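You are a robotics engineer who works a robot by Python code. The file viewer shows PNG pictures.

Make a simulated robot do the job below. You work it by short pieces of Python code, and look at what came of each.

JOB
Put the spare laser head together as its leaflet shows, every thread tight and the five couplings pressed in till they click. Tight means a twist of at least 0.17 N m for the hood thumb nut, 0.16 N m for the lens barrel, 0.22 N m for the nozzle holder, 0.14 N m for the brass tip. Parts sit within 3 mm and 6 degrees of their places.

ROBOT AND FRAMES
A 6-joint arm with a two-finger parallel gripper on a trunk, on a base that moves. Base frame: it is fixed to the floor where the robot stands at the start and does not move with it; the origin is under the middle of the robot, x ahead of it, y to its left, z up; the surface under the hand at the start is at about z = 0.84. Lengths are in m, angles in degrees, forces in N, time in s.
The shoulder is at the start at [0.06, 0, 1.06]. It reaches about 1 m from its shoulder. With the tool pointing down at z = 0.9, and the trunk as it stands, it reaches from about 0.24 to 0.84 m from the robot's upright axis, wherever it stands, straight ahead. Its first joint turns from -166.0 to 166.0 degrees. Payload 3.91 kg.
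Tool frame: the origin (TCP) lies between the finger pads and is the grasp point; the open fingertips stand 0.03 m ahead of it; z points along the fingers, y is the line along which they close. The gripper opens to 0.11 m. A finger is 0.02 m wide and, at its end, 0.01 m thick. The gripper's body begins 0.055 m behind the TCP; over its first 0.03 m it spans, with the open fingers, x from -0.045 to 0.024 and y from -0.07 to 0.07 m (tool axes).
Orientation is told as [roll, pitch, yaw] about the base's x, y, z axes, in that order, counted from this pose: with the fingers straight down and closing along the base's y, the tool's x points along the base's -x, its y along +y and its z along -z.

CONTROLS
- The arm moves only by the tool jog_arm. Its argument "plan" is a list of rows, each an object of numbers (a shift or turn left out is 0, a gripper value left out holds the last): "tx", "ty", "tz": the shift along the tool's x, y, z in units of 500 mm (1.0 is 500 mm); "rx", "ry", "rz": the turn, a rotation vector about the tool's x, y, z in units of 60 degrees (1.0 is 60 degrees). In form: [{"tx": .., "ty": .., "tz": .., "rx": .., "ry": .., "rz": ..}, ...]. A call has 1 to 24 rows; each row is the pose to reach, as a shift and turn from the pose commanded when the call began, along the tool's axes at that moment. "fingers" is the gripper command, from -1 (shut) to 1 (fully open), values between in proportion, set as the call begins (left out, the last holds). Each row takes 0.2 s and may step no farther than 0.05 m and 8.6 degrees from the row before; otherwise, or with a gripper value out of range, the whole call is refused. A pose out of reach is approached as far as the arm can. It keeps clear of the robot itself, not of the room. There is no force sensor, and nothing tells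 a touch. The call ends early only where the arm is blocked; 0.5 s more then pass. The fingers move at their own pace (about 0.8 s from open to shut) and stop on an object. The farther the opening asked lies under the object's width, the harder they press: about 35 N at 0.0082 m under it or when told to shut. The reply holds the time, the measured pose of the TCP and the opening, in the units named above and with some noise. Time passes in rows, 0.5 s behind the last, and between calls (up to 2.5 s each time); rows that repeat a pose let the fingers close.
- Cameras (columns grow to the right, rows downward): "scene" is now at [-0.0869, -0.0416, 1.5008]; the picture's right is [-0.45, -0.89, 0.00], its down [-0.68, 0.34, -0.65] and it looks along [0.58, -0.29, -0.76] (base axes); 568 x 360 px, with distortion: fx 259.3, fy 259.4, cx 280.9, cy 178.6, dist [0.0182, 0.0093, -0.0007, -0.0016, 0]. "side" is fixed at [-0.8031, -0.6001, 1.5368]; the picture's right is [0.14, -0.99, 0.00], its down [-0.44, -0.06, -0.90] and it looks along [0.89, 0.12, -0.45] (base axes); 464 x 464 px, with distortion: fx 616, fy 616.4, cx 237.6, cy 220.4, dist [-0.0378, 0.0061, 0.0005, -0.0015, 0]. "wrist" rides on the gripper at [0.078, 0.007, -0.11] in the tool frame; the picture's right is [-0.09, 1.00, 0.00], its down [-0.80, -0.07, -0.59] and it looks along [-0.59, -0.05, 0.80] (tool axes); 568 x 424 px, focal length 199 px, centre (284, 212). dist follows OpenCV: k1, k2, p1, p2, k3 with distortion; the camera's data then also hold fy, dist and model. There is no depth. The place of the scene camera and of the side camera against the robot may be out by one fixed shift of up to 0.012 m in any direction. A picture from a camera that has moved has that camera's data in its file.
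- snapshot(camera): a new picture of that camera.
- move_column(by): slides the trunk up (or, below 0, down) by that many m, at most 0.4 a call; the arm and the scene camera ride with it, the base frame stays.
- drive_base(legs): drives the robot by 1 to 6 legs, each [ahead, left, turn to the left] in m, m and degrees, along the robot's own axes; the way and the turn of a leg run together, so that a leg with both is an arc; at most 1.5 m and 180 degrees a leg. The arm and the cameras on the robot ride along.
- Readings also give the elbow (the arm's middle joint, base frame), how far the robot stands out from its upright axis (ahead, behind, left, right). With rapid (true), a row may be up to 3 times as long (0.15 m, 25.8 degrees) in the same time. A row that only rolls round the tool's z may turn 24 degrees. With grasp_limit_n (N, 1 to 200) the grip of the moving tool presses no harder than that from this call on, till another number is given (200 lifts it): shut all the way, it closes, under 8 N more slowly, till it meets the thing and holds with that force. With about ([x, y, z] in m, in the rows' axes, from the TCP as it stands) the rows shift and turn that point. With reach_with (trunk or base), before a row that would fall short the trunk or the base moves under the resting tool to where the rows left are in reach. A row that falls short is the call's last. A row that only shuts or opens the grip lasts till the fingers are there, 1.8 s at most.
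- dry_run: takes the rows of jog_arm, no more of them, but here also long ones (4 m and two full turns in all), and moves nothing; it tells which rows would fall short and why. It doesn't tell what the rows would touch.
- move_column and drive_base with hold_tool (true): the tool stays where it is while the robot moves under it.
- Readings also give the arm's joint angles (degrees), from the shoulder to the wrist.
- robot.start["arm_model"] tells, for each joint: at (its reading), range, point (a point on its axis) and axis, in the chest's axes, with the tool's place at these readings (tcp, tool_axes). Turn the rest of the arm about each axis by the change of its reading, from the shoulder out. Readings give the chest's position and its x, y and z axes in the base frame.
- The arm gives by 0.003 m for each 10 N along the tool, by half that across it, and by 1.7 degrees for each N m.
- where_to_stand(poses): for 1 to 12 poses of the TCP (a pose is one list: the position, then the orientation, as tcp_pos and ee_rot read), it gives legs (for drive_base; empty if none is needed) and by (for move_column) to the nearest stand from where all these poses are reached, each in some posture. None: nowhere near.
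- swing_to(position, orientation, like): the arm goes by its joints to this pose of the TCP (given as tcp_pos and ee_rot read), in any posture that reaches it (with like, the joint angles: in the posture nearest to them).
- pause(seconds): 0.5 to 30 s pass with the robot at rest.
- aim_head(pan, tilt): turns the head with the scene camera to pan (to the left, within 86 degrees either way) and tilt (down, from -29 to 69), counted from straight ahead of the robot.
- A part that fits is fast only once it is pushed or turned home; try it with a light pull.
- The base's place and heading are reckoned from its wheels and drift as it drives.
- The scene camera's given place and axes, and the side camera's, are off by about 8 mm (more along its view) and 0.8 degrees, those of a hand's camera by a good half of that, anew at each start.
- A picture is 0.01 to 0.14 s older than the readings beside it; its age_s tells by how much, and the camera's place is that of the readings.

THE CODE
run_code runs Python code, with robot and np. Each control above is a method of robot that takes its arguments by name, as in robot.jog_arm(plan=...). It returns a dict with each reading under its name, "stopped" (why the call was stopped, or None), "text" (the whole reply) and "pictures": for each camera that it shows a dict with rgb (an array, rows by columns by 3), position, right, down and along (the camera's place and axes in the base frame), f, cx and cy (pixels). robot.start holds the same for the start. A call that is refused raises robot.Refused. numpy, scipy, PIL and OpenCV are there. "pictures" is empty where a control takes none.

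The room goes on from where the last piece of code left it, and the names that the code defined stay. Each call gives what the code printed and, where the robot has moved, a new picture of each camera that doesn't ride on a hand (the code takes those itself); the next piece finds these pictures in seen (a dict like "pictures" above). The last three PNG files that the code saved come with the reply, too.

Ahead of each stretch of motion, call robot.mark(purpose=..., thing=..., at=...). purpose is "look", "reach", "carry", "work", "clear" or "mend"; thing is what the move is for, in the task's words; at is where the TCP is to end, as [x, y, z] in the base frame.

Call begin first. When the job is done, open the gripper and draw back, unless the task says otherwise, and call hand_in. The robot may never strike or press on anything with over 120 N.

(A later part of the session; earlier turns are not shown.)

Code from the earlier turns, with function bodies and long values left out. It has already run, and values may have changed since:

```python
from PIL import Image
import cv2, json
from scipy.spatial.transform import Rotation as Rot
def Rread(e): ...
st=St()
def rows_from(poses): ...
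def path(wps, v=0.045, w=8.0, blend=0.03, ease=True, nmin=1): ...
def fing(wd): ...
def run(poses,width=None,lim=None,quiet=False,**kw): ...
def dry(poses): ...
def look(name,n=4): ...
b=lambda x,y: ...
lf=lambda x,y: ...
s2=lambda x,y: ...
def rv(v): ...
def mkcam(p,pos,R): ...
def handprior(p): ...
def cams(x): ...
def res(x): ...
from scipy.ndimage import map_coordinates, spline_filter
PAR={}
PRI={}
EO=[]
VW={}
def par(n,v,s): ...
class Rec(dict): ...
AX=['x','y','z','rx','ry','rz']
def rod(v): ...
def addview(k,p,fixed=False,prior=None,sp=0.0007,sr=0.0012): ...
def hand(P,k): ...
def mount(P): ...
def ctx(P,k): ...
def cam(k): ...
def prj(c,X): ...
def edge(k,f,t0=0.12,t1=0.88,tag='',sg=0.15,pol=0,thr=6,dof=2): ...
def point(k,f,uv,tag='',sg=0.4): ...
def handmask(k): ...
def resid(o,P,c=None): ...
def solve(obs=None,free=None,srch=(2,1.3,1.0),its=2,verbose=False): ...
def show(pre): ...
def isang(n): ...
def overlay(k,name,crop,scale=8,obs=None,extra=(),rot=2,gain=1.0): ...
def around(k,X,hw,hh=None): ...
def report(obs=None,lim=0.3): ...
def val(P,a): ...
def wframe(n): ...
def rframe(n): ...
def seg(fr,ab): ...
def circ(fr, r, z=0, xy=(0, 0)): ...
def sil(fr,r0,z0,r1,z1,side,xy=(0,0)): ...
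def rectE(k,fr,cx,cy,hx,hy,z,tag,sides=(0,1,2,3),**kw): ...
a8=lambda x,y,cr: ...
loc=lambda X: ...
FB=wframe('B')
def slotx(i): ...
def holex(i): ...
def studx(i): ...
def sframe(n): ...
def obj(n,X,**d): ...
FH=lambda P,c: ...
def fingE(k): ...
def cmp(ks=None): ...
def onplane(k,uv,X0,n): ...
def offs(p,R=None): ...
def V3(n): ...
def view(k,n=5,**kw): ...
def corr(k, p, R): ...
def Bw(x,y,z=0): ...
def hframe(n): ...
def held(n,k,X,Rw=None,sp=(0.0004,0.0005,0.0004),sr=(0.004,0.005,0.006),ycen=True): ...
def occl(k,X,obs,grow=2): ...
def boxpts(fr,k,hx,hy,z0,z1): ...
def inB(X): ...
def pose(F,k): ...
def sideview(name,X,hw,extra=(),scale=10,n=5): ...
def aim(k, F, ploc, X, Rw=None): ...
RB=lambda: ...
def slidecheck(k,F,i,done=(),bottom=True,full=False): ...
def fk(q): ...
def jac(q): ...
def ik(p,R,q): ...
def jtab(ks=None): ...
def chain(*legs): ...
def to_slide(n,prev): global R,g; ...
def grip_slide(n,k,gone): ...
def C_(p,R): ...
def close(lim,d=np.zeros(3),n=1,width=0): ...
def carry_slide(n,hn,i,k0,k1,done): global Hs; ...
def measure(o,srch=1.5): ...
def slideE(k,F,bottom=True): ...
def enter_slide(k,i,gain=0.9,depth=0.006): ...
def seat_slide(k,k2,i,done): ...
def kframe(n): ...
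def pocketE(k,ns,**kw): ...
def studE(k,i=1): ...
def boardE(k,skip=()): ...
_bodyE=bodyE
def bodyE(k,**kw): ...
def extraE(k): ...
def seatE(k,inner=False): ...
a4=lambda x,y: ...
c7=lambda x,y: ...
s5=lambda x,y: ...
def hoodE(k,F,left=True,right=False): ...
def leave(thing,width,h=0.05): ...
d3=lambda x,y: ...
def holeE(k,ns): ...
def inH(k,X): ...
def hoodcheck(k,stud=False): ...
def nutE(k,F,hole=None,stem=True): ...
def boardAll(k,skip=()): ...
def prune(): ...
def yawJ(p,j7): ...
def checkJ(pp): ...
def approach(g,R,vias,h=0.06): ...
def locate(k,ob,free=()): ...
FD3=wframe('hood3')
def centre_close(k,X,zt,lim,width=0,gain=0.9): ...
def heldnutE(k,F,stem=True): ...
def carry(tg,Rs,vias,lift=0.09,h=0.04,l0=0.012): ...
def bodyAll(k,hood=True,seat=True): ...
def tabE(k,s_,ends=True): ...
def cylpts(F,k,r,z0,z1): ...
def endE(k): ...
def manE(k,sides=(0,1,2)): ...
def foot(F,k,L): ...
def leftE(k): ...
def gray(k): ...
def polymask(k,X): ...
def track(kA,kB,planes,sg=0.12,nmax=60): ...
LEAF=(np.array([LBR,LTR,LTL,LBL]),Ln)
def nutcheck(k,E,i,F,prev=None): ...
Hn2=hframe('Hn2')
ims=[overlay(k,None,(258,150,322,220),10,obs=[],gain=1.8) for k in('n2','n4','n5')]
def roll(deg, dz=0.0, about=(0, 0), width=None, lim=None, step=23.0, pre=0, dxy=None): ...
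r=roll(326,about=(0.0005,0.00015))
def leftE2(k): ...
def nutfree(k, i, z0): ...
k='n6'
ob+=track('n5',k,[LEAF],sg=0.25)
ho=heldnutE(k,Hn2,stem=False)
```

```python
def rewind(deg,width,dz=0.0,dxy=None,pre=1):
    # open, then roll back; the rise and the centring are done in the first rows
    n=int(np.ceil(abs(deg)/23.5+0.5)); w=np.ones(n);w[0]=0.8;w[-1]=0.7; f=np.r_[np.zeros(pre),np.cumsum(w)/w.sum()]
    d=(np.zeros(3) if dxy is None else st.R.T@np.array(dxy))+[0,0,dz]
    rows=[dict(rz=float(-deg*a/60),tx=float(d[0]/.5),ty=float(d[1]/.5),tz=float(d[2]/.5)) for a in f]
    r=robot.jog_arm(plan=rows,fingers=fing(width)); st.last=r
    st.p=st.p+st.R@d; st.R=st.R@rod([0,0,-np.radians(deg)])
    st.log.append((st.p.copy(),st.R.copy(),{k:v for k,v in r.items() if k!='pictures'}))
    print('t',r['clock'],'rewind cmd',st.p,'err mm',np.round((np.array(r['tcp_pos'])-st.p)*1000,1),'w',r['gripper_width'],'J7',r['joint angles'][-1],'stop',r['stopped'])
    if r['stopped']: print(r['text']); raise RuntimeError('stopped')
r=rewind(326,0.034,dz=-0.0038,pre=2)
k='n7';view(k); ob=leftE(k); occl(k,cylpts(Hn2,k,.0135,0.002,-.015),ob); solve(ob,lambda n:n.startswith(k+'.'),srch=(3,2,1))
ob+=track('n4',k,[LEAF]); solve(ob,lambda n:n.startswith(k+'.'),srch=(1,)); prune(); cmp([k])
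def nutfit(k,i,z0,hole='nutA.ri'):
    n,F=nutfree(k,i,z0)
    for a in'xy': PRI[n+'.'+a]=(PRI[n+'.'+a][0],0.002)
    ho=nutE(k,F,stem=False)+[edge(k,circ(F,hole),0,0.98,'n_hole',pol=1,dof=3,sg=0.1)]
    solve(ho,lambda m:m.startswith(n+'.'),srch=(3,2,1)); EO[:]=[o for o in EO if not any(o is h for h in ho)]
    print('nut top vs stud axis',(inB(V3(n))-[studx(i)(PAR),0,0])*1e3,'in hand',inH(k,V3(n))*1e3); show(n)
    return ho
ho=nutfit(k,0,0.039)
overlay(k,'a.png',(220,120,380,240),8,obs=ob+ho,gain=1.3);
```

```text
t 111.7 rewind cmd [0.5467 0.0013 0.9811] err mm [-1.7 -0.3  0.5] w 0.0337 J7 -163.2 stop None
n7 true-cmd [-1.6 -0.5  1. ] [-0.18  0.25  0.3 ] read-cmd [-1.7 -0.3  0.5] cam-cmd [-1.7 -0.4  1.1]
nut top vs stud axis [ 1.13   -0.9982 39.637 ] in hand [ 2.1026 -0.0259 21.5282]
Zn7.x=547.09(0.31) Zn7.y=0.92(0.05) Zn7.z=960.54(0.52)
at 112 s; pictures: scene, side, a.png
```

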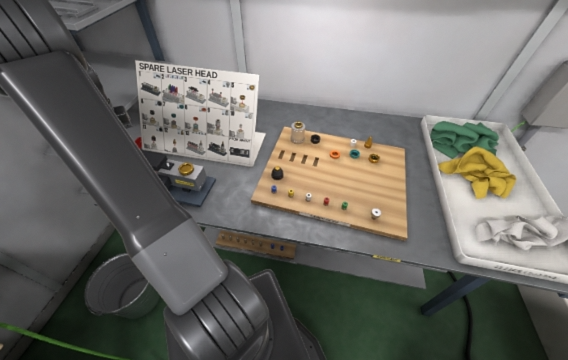

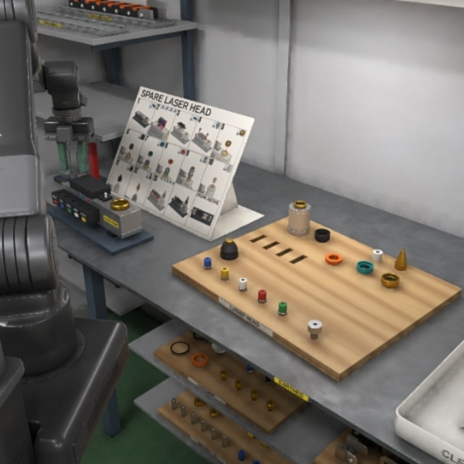

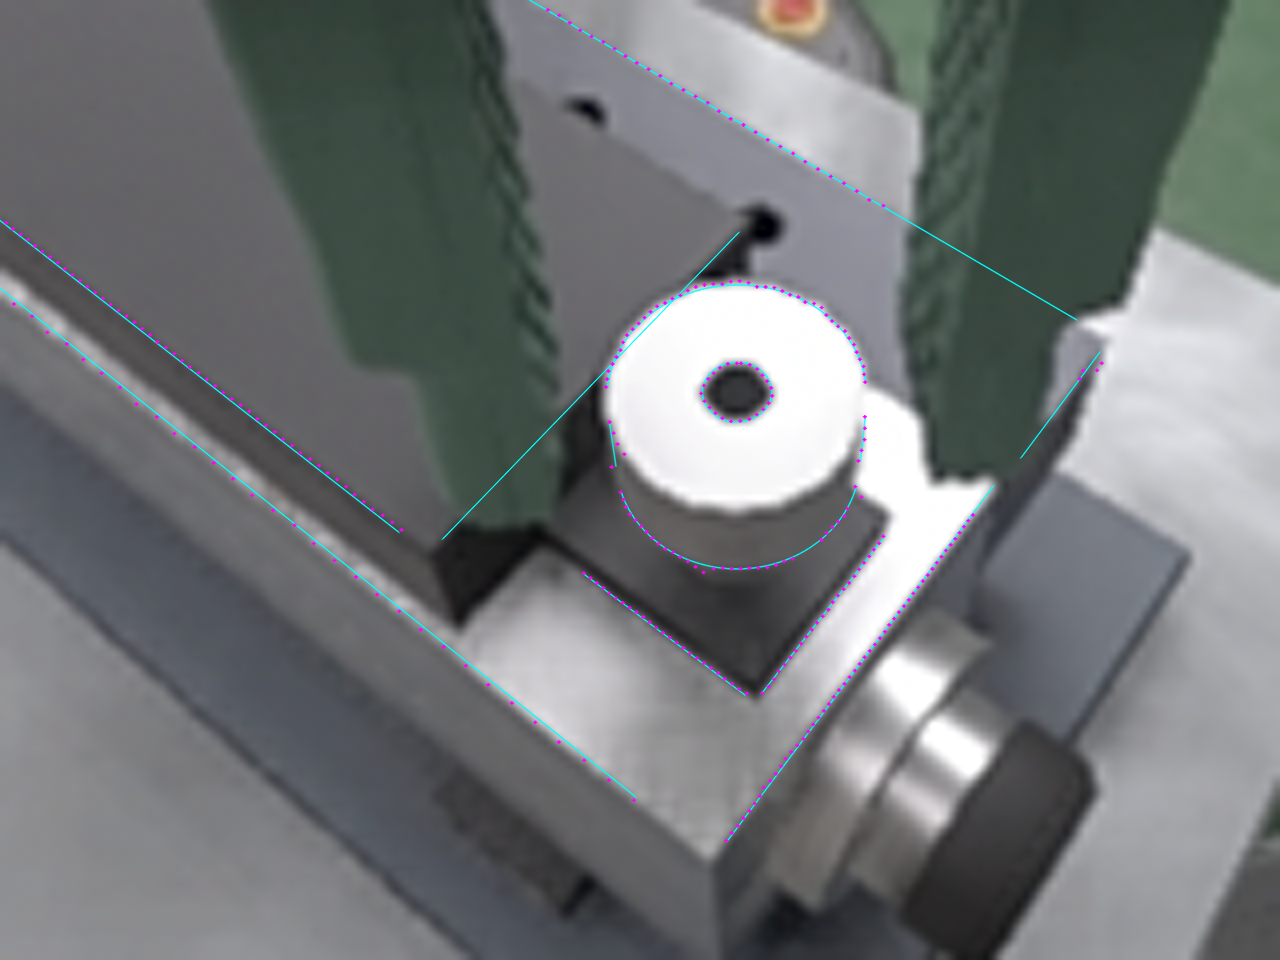

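```python
ims=[]
for k in('g6','p4','d7','b0','W1','n2'):
    ex=[circ(FB,'B.sr','B.sh',(studx(0),0)),circ(FB,'B.sr',0.005 if k in('d7','n2') else 0,(studx(0),0))]
    im=overlay(k,None,around(k,Bw(studx(0),0,.008),16),16,obs=[],extra=ex); ims.append(im[:496,:496])
Image.fromarray(np.vstack([np.hstack(ims[:3]),np.hstack(ims[3:])])).save('a.png')
overlay('n2','b.png',(230,110,410,250),8,gain=1.5,extra=[circ(FB,'B.hr','B.hz',(holex(i),'B.hy')) for i in (1,2)]);
overlay('n7','c.png',(240,170,330,240),12,gain=1.5,extra=[circ(FB,'B.hr','B.hz',(holex(i),'B.hy')) for i in (1,2)]);
```

```text
at 112 s; pictures: a.png, b.png, c.png
```

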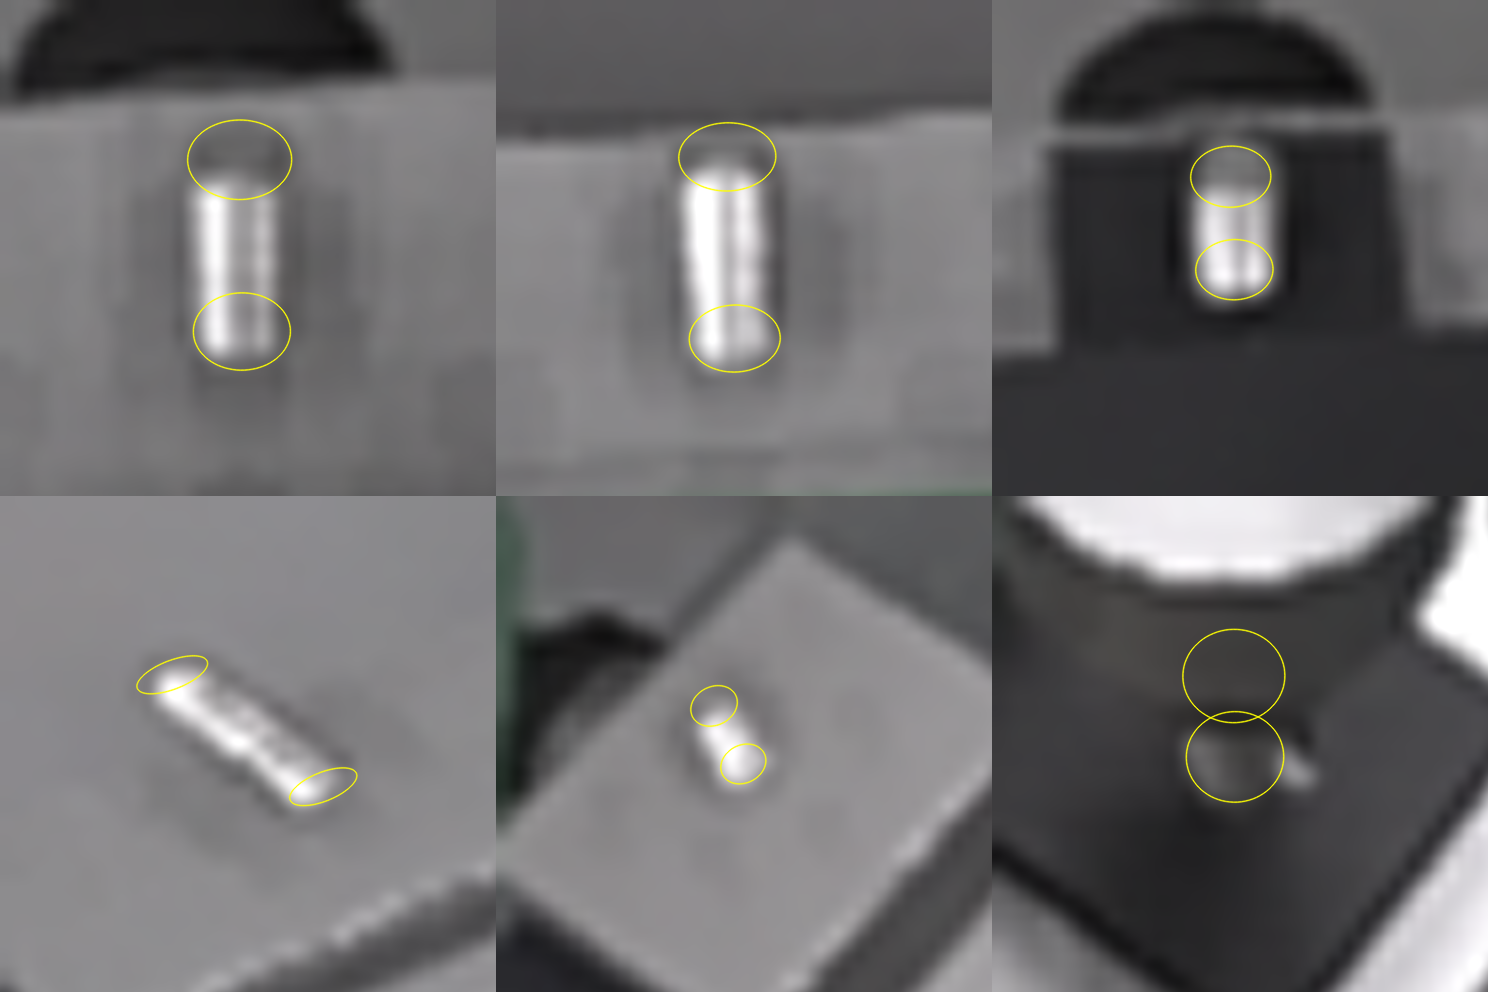

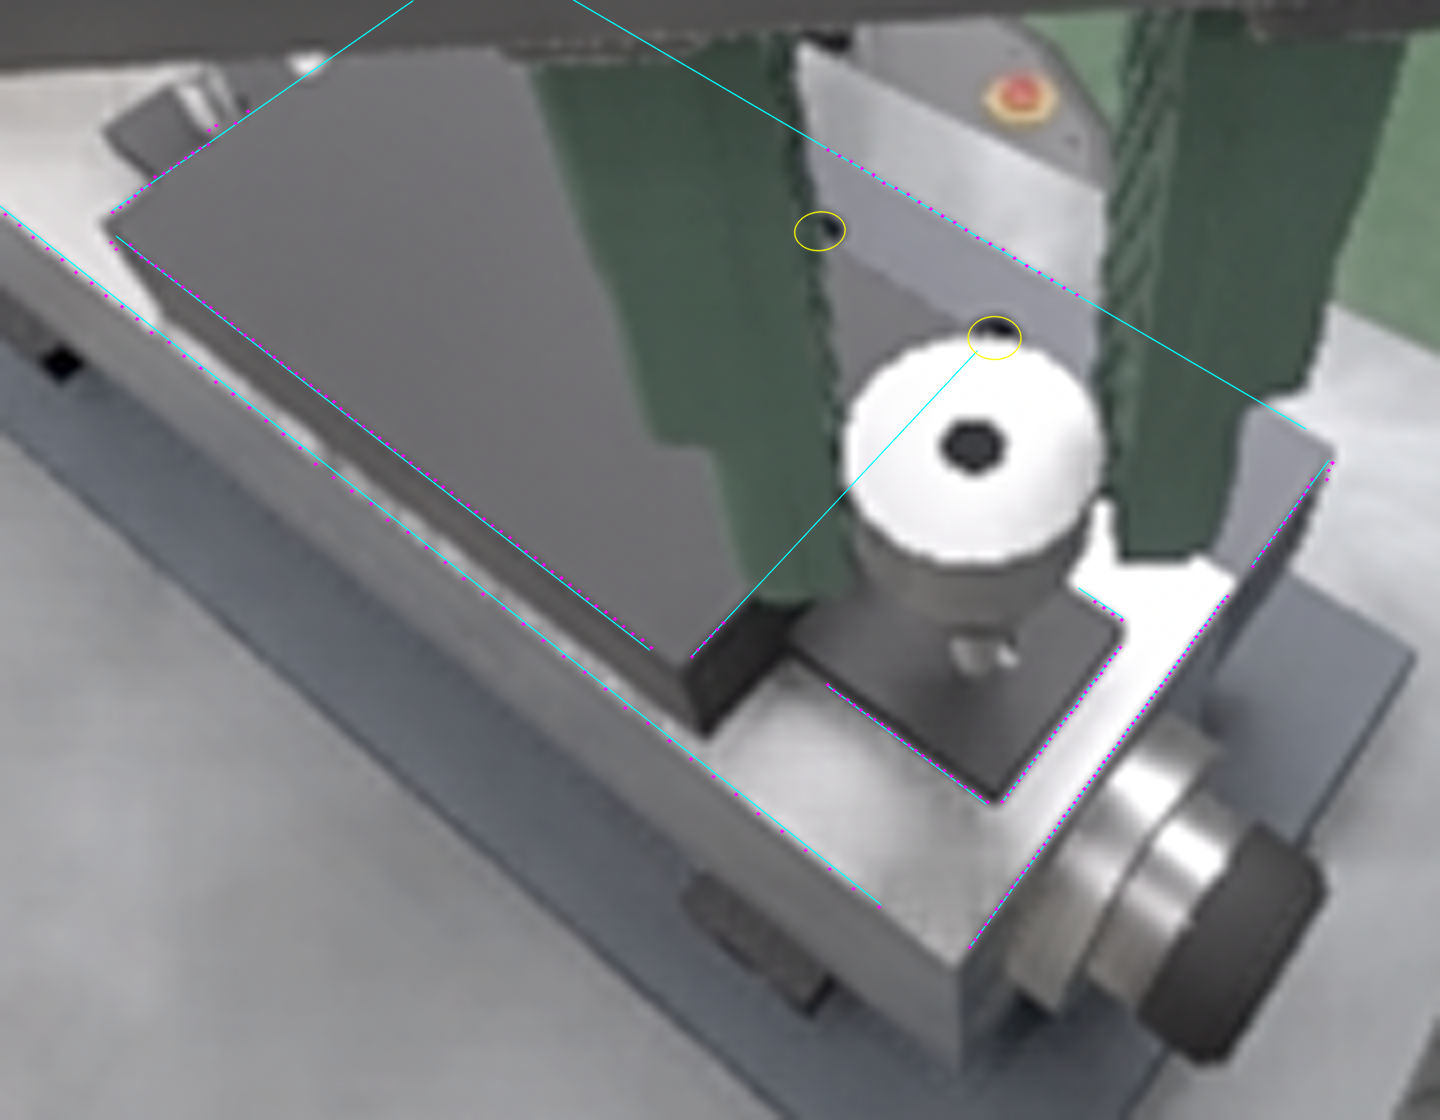

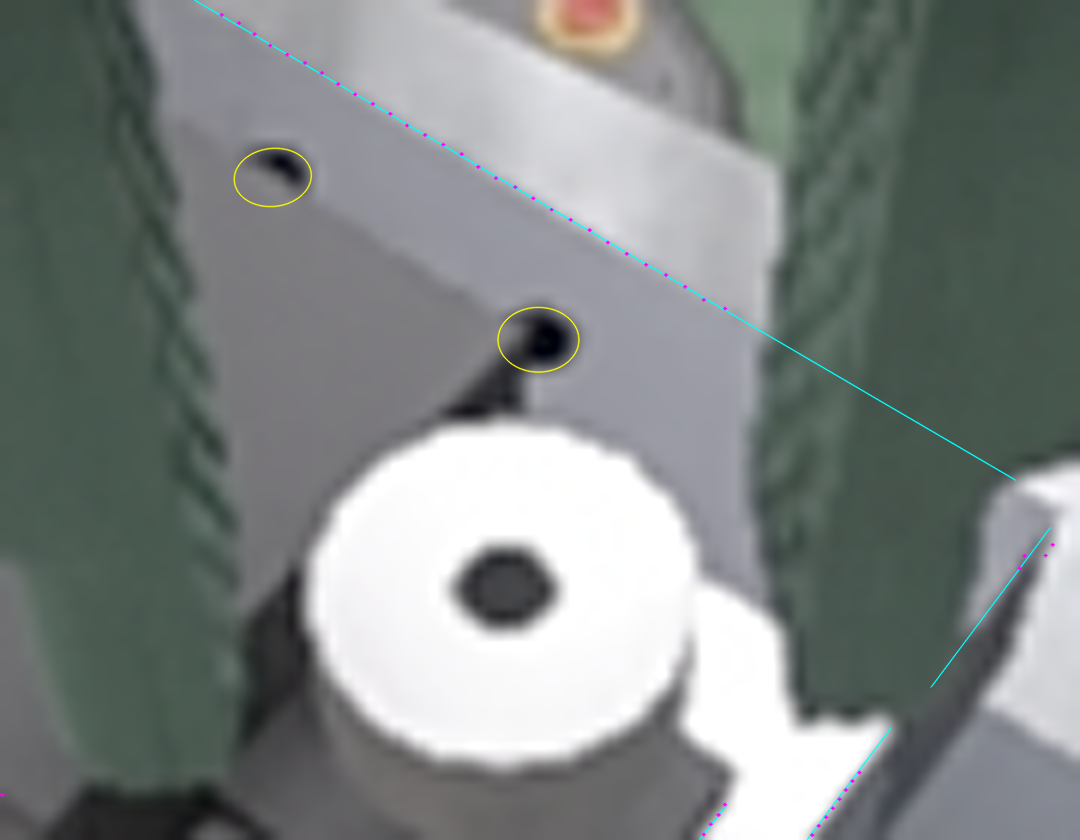

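```python
def axis_height(k,i,hole='nutA.ri',z0=0.037):
    n,F=nutfree(k,i,z0)
    for a in'xy': PRI[n+'.'+a]=(PRI[n+'.'+a][0],0.00001)
    par(n+'.u',0,0.003)
    def F2(P,c):
        o,R=F(P,c); d=c['R'][:,1]; return o+P[n+'.u']*d,R
    ho=[edge(k,circ(F2,hole),0,0.98,'n_hole',pol=1,dof=3,sg=0.1)]; ho[0]['nomask']=True
    solve(ho,lambda m:m.startswith(n+'.'),srch=(4,2,1)); EO[:]=[o for o in EO if not any(o is h for h in ho)]
    z=inB(V3(n))[2]; print(k,'nut top above body if on axis %.2f'%(z*1e3),'side %.2f'%(PAR[n+'.u']*1e3),'in hand',inH(k,V3(n))*1e3); return z,ho
for k,z in(('n4',.041),('n5',.038),('n6',.037),('n7',.037)): axis_height(k,0,z0=z)
r=run([(st.p+st.R@np.array([0.001,0,0.0005]),st.R)],width=0,lim=20)
r=roll(326,dz=0.0015)
def endcheck(k,prev,i=0,E=None,z0=0.036):
    view(k); ob=(E or leftE2)(k); occl(k,[Bw(studx(i)(PAR)+.014*np.cos(a),.014*np.sin(a),z) for a in np.arange(0,6.3,.4) for z in(z0-.015,z0+.002)],ob); solve(ob,lambda n:n.startswith(k+'.'),srch=(3,2,1))
    if prev: ob+=track(prev,k,[LEAF]); solve(ob,lambda n:n.startswith(k+'.'),srch=(1,))
    prune(); cmp([k]); VW[k]['contact']=True
    z,ho=axis_height(k,i,z0=z0); overlay(k,'a.png',(200,100,400,250),6,obs=ob+ho,gain=1.3); return z
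z=endcheck('n8','n6')
```

```text
n4 nut top above body if on axis 41.37 side 0.09 in hand [-0.5748  0.0224 21.2538]
n5 nut top above body if on axis 38.16 side -0.19 in hand [-0.7182  0.2576 22.496 ]
n6 nut top above body if on axis 37.31 side 0.12 in hand [-0.4652 -0.0104 21.9312]
n7 nut top above body if on axis 37.09 side -0.26 in hand [ 0.6147  0.1245 24.0844]
t 113.1 cmd [0.5477 0.0013 0.9806] err mm [-1.8 -0.1 -0.6] rot [ 0.19  0.21 -0.07] w 0.0228 J7 -163.2 stop None
t 116.5 roll 326 cmd [0.5477 0.0013 0.9791] err mm [-0.7 -0.6  1.8] rot [ 0.    0.   -0.17] w 0.0227 J7 163.2 stop None
n8 true-cmd [-1.7 -0.3  1.5] [-0.   -0.02 -0.13] read-cmd [-0.7 -0.6  1.8] cam-cmd [-2.5 -0.3  1.5]
n8 nut top above body if on axis 36.33 side -0.03 in hand [-0.5287  0.0693 23.3366]
at 117 s; pictures: scene, side, a.png
```

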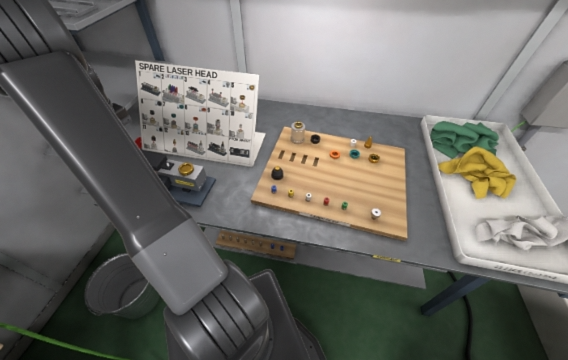

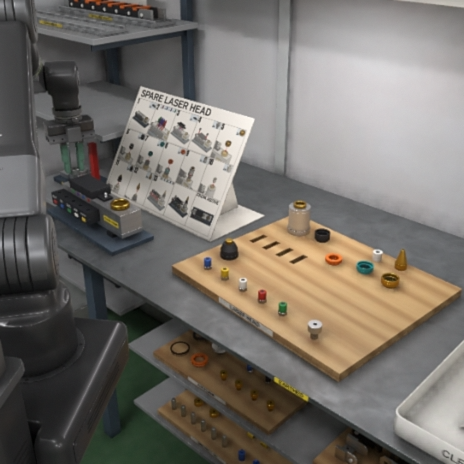

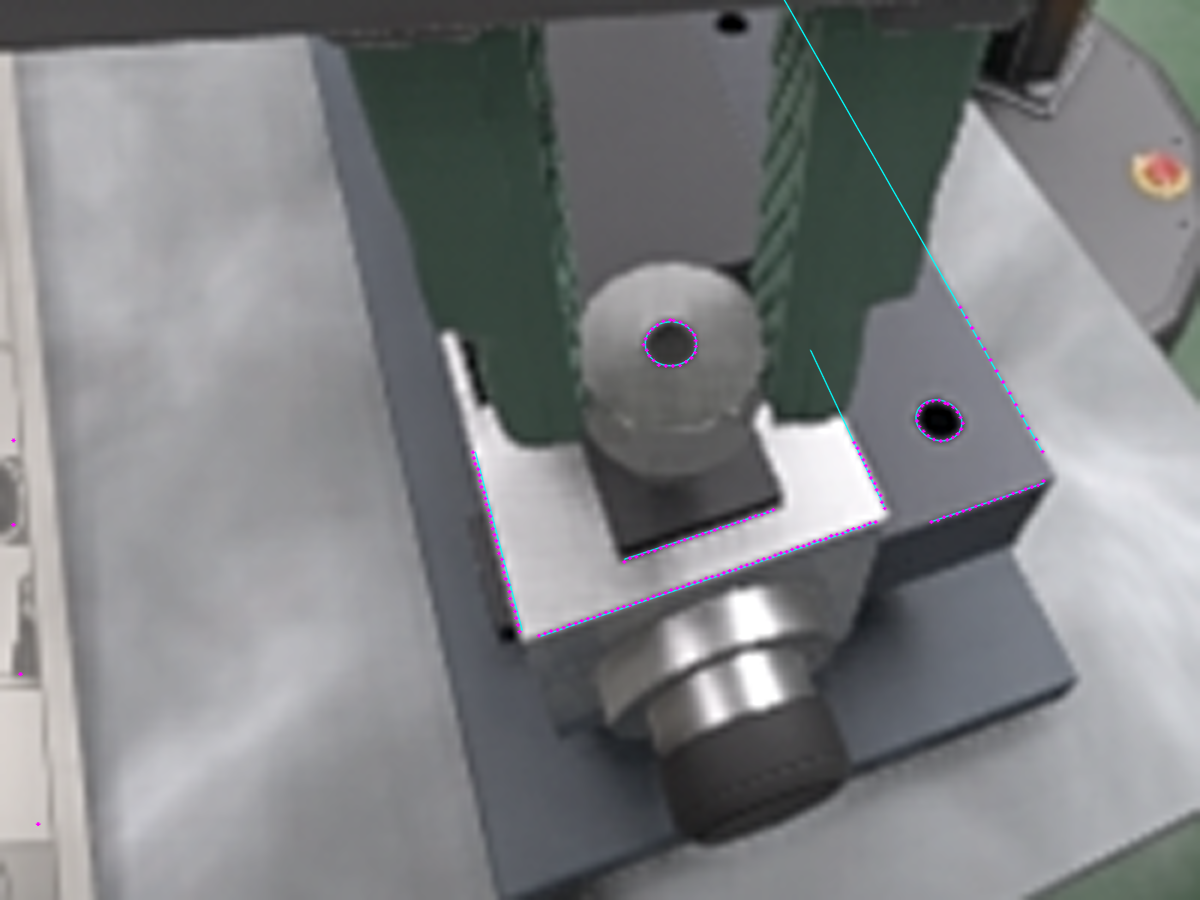

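```python
def stroke(k,prev,dzr,i=0,E=None,z0=0.035,lim=20,dz=0.0009,deg=326,width=0.033):
    rewind(deg,width,dz=dzr,pre=1)
    roll(deg,dz=dz,width=0,lim=lim,pre=2)
    return endcheck(k,prev,i,E,z0)
z1=stroke('n9','n8',0.0012,z0=0.0354)
z2=stroke('n10','n9',0.0,z0=0.0345) if z1<z-0.0006 else None
```

```text
t 120.2 rewind cmd [0.5477 0.0013 0.9779] err mm [-0.8 -0.1  1.1] w 0.0327 J7 -163.0 stop None
t 125.3 roll 326 cmd [0.5477 0.0013 0.977 ] err mm [-0.7 -0.2  1.6] rot [ 0.06 -0.08 -0.07] w 0.0226 J7 162.9 stop None
n9 true-cmd [-1.5 -0.3  1.2] [ 0.13 -0.03  0.01] read-cmd [-0.7 -0.2  1.6] cam-cmd [-1.6  1.4  0.3]
n9 nut top above body if on axis 35.32 side -0.00 in hand [-0.7234  0.0472 21.967 ]
t 129.4 rewind cmd [0.5477 0.0013 0.977 ] err mm [-1.5 -0.1  0. ] w 0.0325 J7 -163.3 stop None
t 134.2 roll 326 cmd [0.5477 0.0013 0.9761] err mm [-1.2 -0.4 -0.1] rot [-0.06  0.08  0.13] w 0.0224 J7 163.0 stop None
n10 true-cmd [-1.7 -0.3  0.4] [-0.03  0.01  0.05] read-cmd [-1.2 -0.4 -0.1] cam-cmd [-2.4 -1.  -0.2]
n10 nut top above body if on axis 34.59 side 0.02 in hand [-0.4879  0.0904 20.9881]
at 134 s; pictures: scene, side, a.png
```

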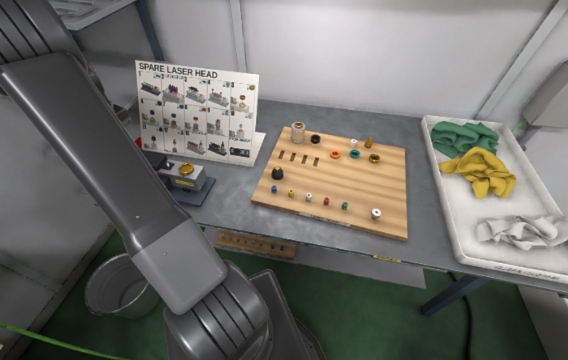

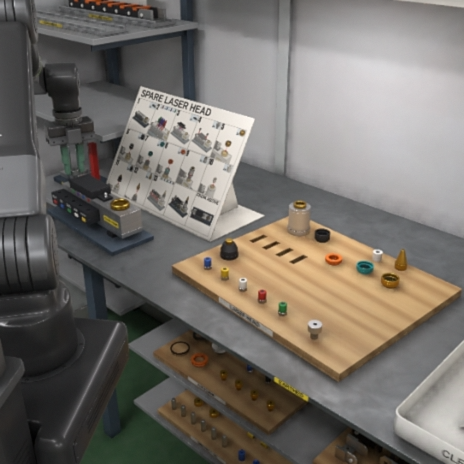

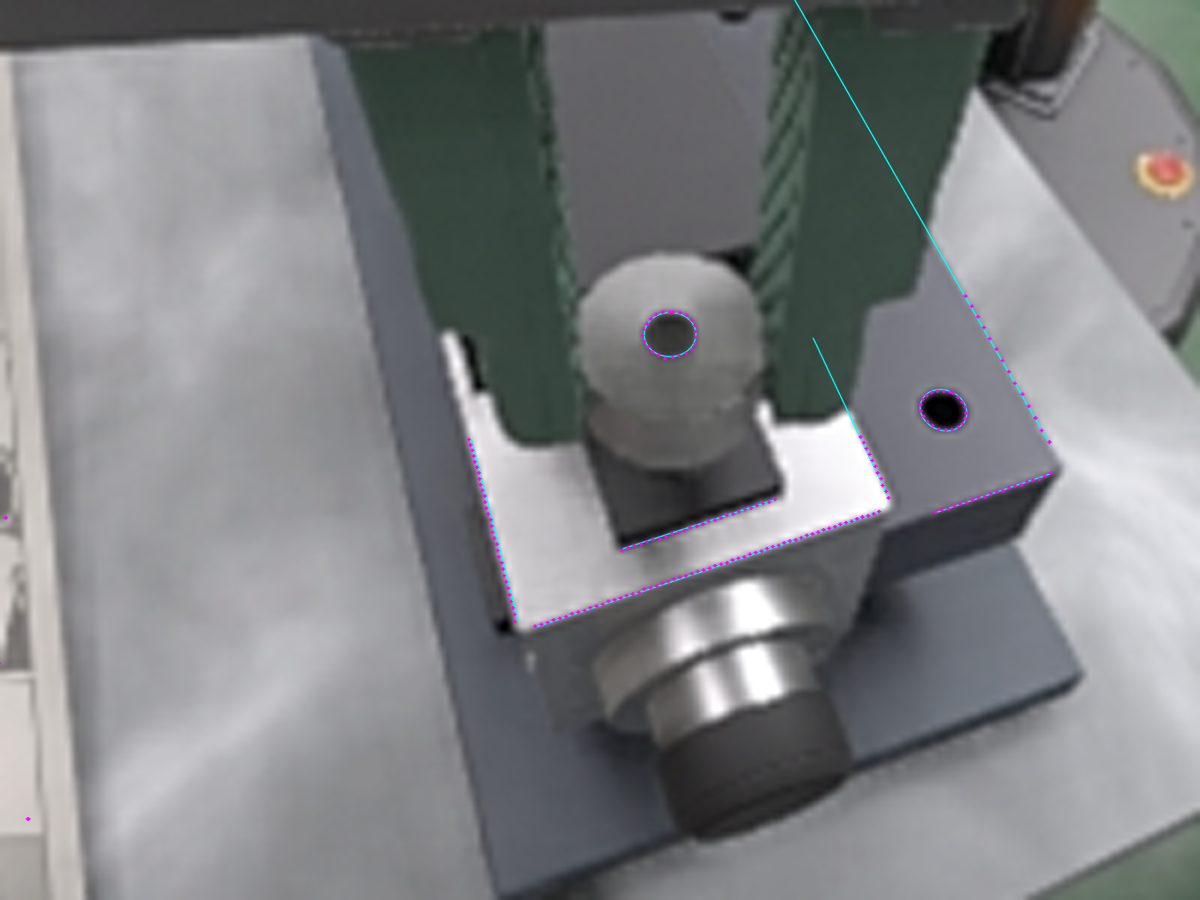

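```python
z3=stroke('n11','n10',0.0,z0=0.034,dz=0.0005)
```

```text
t 138.3 rewind cmd [0.5477 0.0013 0.9761] err mm [-0.5 -0.6  0.4] w 0.0325 J7 -163.2 stop None
t 143.3 roll 326 cmd [0.5477 0.0013 0.9756] err mm [-1.5  0.3  1.4] rot [-0.26  0.18 -0.07] w 0.0225 J7 163.1 stop None
n11 true-cmd [-2.1 -0.6  1.2] [-0.18  0.08 -0.02] read-cmd [-1.5  0.3  1.4] cam-cmd [-2.9 -1.3  0.6]
n11 nut top above body if on axis 34.08 side 0.03 in hand [ 0.0627  0.0737 21.7493]
at 143 s; pictures: scene, side, a.png
```

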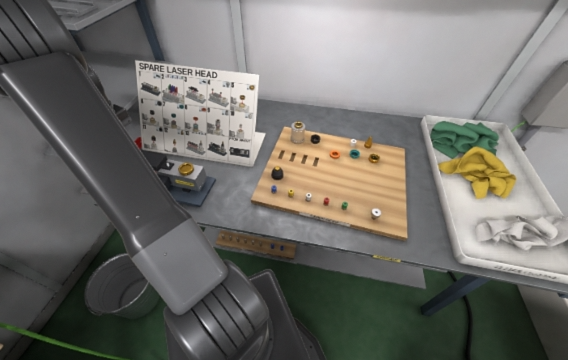

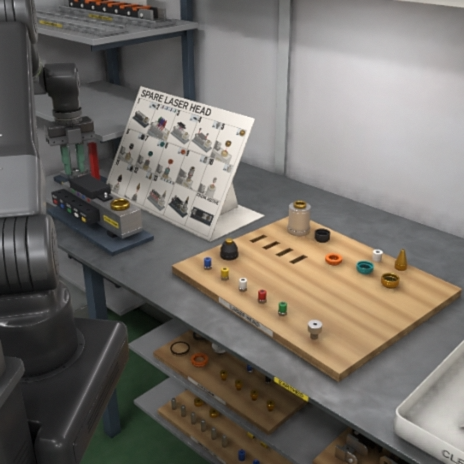

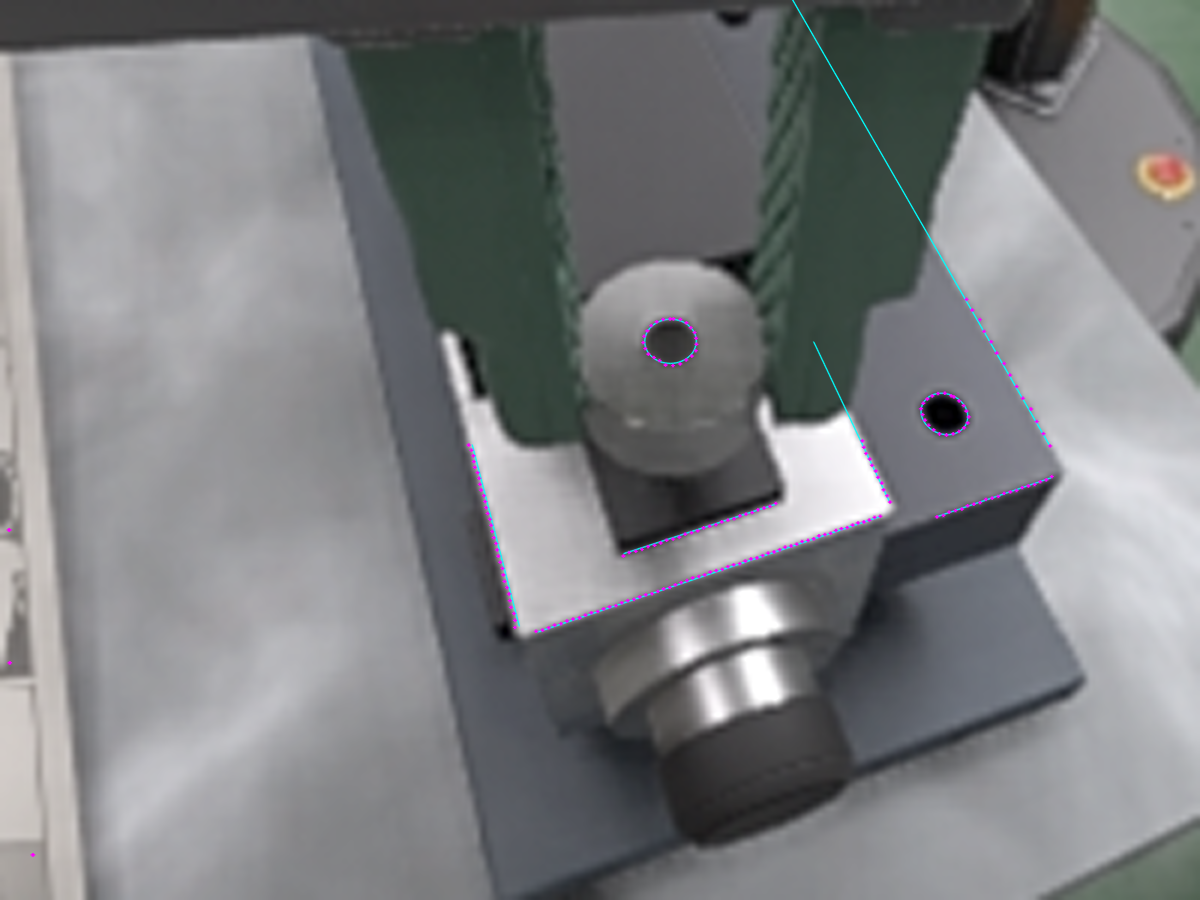

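```python
z4=stroke('n12','n11',0.0,z0=0.034,dz=0.0,deg=220,lim=28)
ims=[overlay(k,None,(262,165,316,218),12,obs=[],gain=1.0) for k in('n10','n11','n12')]
Image.fromarray(np.hstack(ims)).save('b.png')
```

```text
t 146.2 rewind cmd [0.5477 0.0013 0.9756] err mm [-0.5 -0.   0.7] w 0.0329 J7 -57.3 stop None
t 149.7 roll 220 cmd [0.5477 0.0013 0.9756] err mm [-1.5 -1.   1.6] rot [ 0.24  0.18 -0.27] w 0.0228 J7 163.2 stop None
n12 true-cmd [-1.6 -0.4  1.4] [ 0.17  0.08 -0.19] read-cmd [-1.5 -1.   1.6] cam-cmd [-1.1  0.2  0.8]
n12 nut top above body if on axis 34.14 side 0.06 in hand [-0.581   0.0116 21.9676]
at 150 s; pictures: scene, side, a.png, b.png
```

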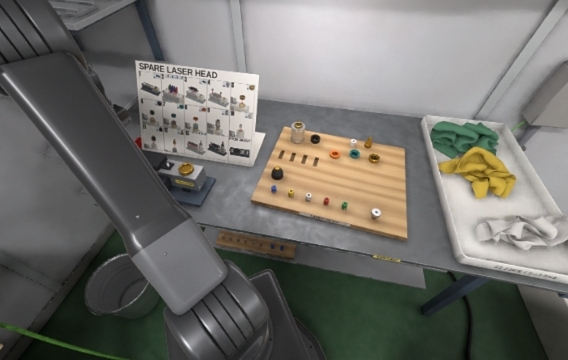

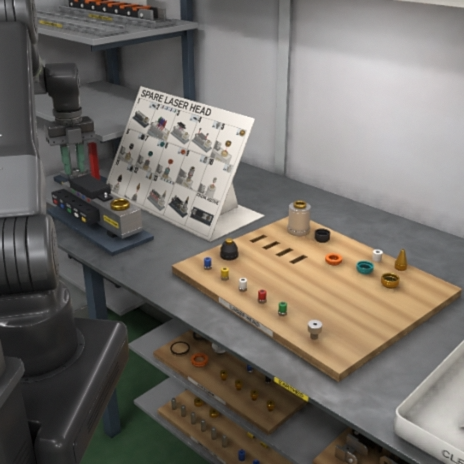

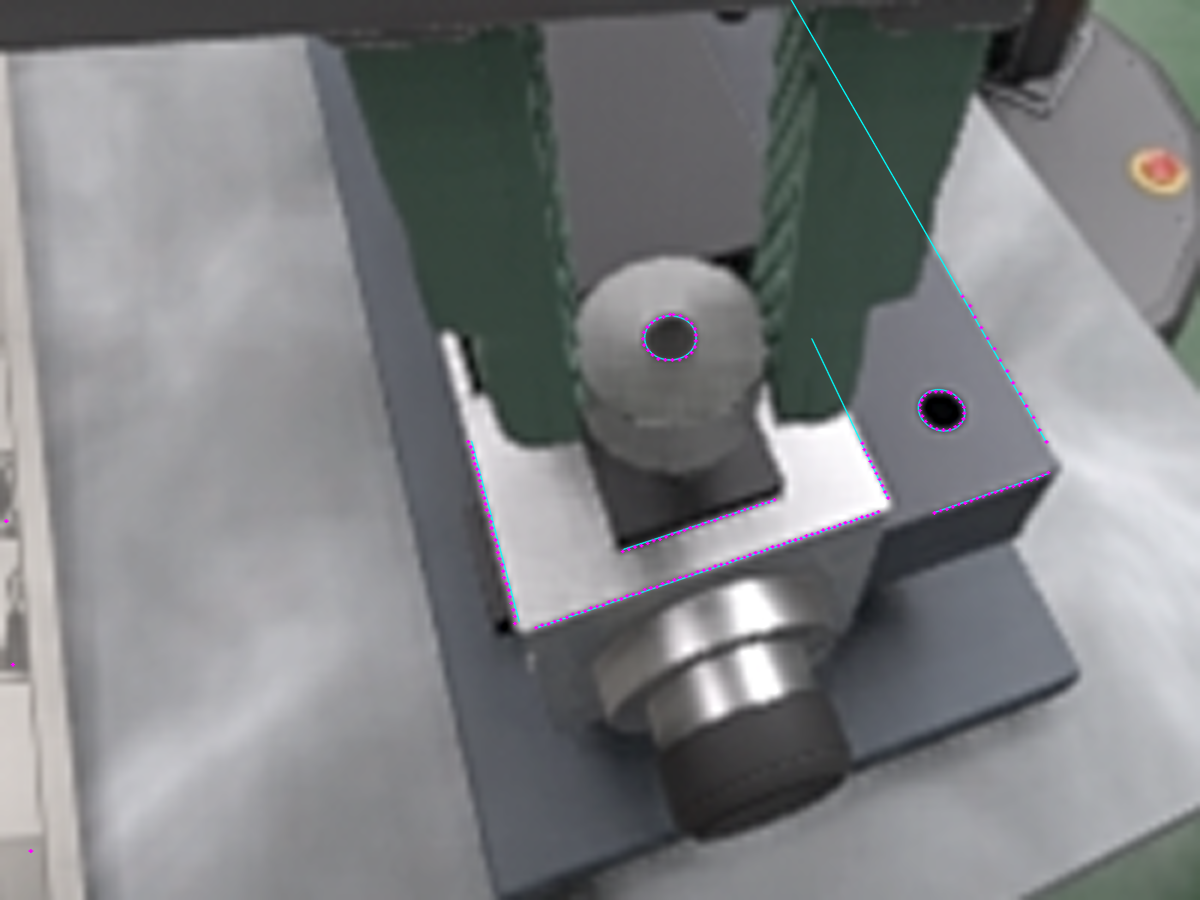

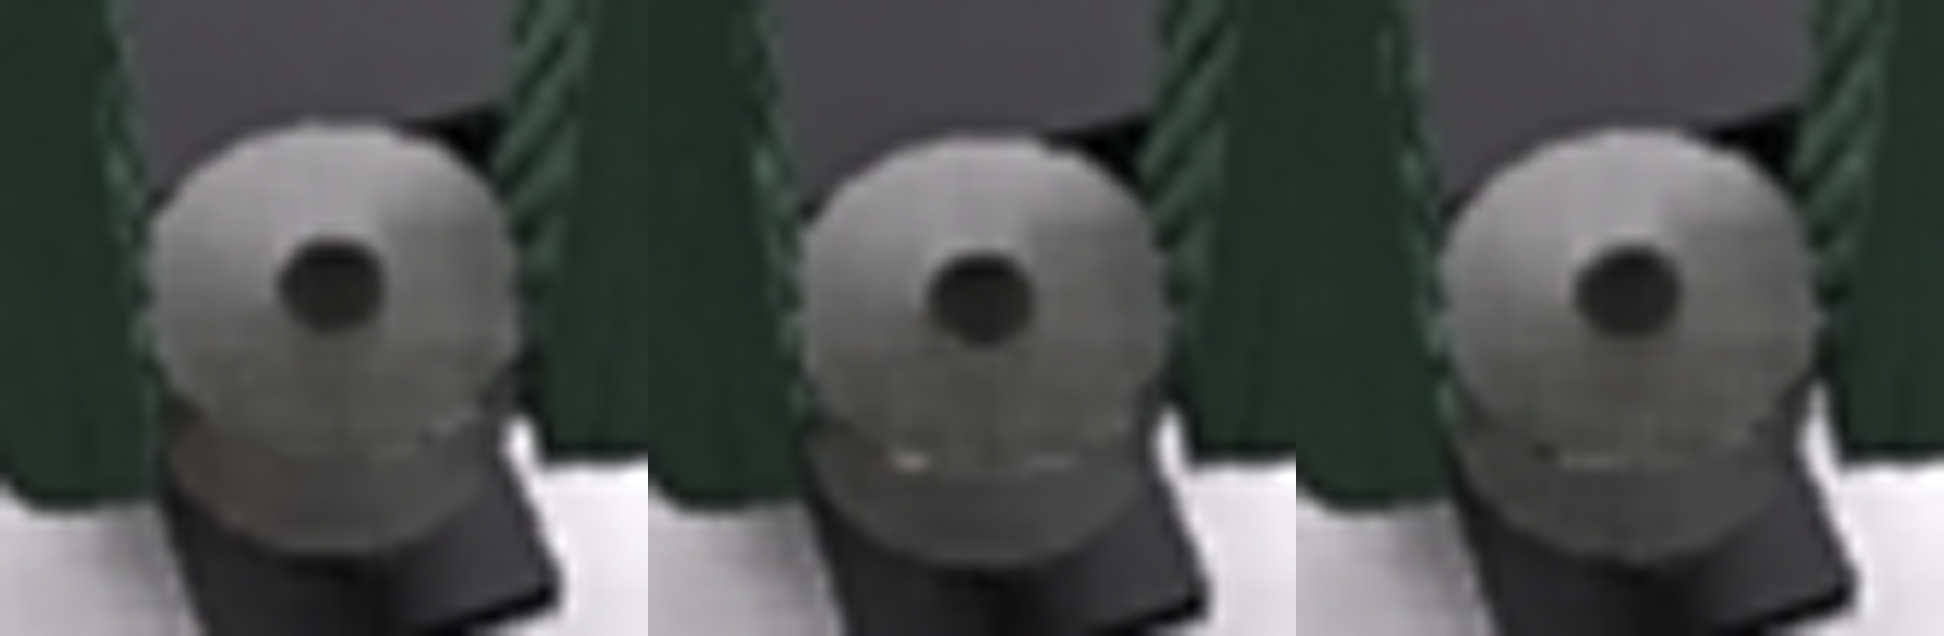

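```python
def twist(deg=3.0,n=3):
    rows=[dict(rz=deg*(i+1)/n/60) for i in range(n)]
    r=robot.jog_arm(plan=rows); st.last=r; st.R=st.R@rod([0,0,np.radians(deg)])
    er=Rot.from_matrix(Rread(r['ee_rot'])@st.R.T).as_rotvec(degrees=True)
    print('t',r['clock'],'twist lag',np.round(er,2),'err',np.round((r['tcp_pos']-st.p)*1e3,1),'w',r['gripper_width'],'J7',r['joint angles'][-1],r['stopped']); return er[2]
twist(3)
z=endcheck('n13','n12',z0=0.034)
```

```text
t 150.6 twist lag [-0.06  0.08  0.03] err [-1.6 -0.9  1.6] w 0.0227 J7 165.9 None
n13 true-cmd [-1.7 -0.3  1.3] [-0.03  0.03  0.21] read-cmd [-1.6 -0.9  1.6] cam-cmd [-2.   0.   0.9]
n13 nut top above body if on axis 33.98 side -0.00 in hand [-0.498   0.066  21.9715]
at 151 s; pictures: scene, side, a.png
```

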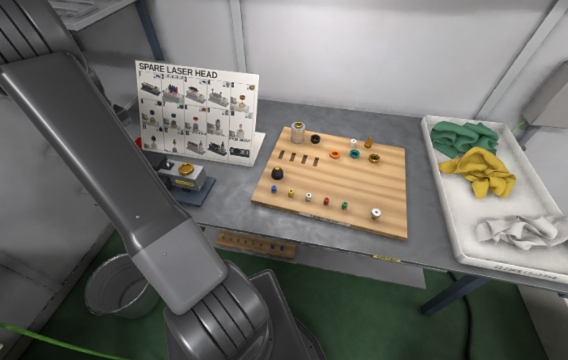

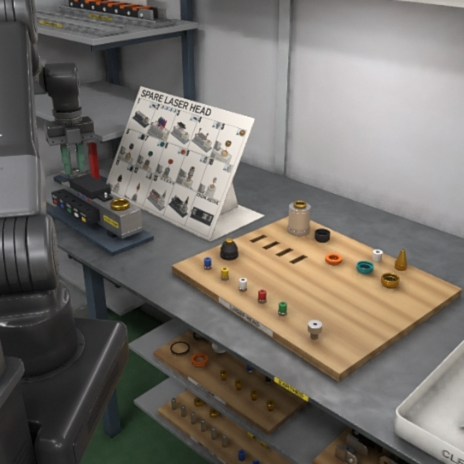

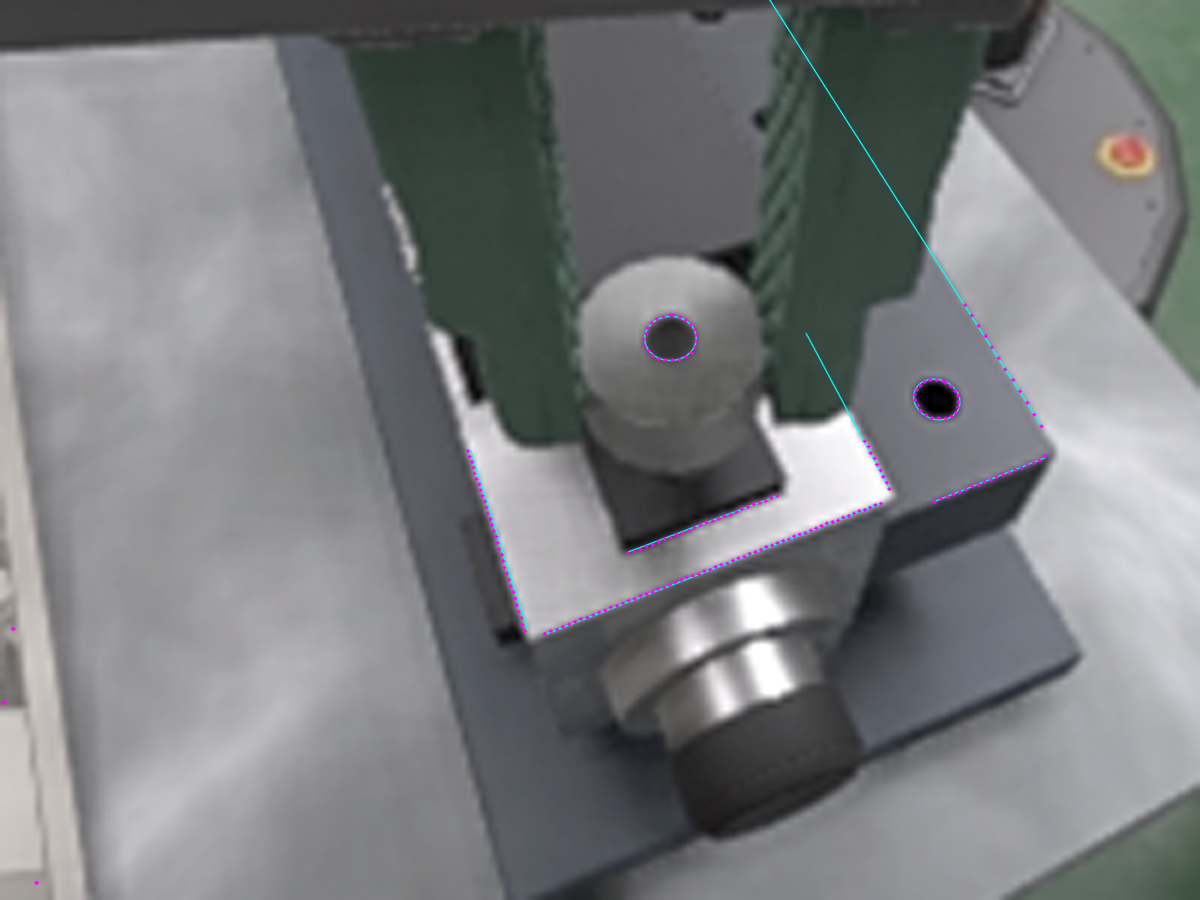

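```python
import matplotlib; matplotlib.use('Agg'); import matplotlib.pyplot as plt
def polar(k,X,r0,r1,z=0):
    c=ctx(PAR,k); a=np.radians(np.arange(0,360,1.)); rr=np.linspace(r0,r1,60)
    Q=X+np.stack([np.outer(rr,np.cos(a)),np.outer(rr,np.sin(a)),z+0*np.outer(rr,a)],-1); u=prj(c,Q.reshape(-1,3))
    return np.stack([map_coordinates(sp,[u[:,1],u[:,0]],order=3,prefilter=False) for sp in VW[k]['sp']],-1).reshape(60,360,3),rr
ims=[]
for k in('n5','n7','n6','n8','n9','n10','n11','n12','n13'):
    c=ctx(PAR,k); X=V3('Z'+k)+PAR['Z'+k+'.u']*c['R'][:,1]
    im,rr=polar(k,X,0.0105,0.0145); im=np.clip(im,0,255); im=255*(im/255)**0.7
    ims.append(cv2.resize(im.astype(np.uint8),None,fx=4,fy=2)); ims.append(np.zeros((4,1440,3),np.uint8))
Image.fromarray(np.vstack(ims)).save('a.png')
ims=[overlay(k,None,around(k,X,24),14,obs=[])[:660,:660] for k,X in(('n0',V3('nutA')),('n7',V3('Zn7')))]
Image.fromarray(np.hstack(ims)).save('b.png')
```

```text
Traceback (most recent call last):
  File "code63", line 2, in <module>
    import matplotlib; matplotlib.use('Agg'); import matplotlib.pyplot as plt
    ^^^^^^^^^^^^^^^^^
ModuleNotFoundError: No module named 'matplotlib'
at 151 s; pictures: none, as the robot has not moved
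```

```python
def polar(k,X,r0,r1,z=0):
    c=ctx(PAR,k); a=np.radians(np.arange(0,360,1.)); rr=np.linspace(r0,r1,60)
    Q=X+np.stack([np.outer(rr,np.cos(a)),np.outer(rr,np.sin(a)),z+0*np.outer(rr,a)],-1); u=prj(c,Q.reshape(-1,3))
    return np.stack([map_coordinates(sp,[u[:,1],u[:,0]],order=3,prefilter=False) for sp in VW[k]['sp']],-1).reshape(60,360,3),rr
ims=[]
for k in('n5','n7','n6','n8','n9','n10','n11','n12','n13'):
    c=ctx(PAR,k); X=V3('Z'+k)+PAR['Z'+k+'.u']*c['R'][:,1]
    im,rr=polar(k,X,0.0105,0.0145); im=np.clip(im,0,255); im=255*(im/255)**0.7
    ims.append(cv2.resize(im.astype(np.uint8),None,fx=4,fy=2)); ims.append(np.zeros((4,1440,3),np.uint8))
Image.fromarray(np.vstack(ims)).save('a.png')
ims=[overlay(k,None,around(k,X,24),14,obs=[])[:660,:660] for k,X in(('n0',V3('nutA')),('n7',V3('Zn7')))]
Image.fromarray(np.hstack(ims)).save('b.png')
```

```text
at 151 s; pictures: a.png, b.png
```

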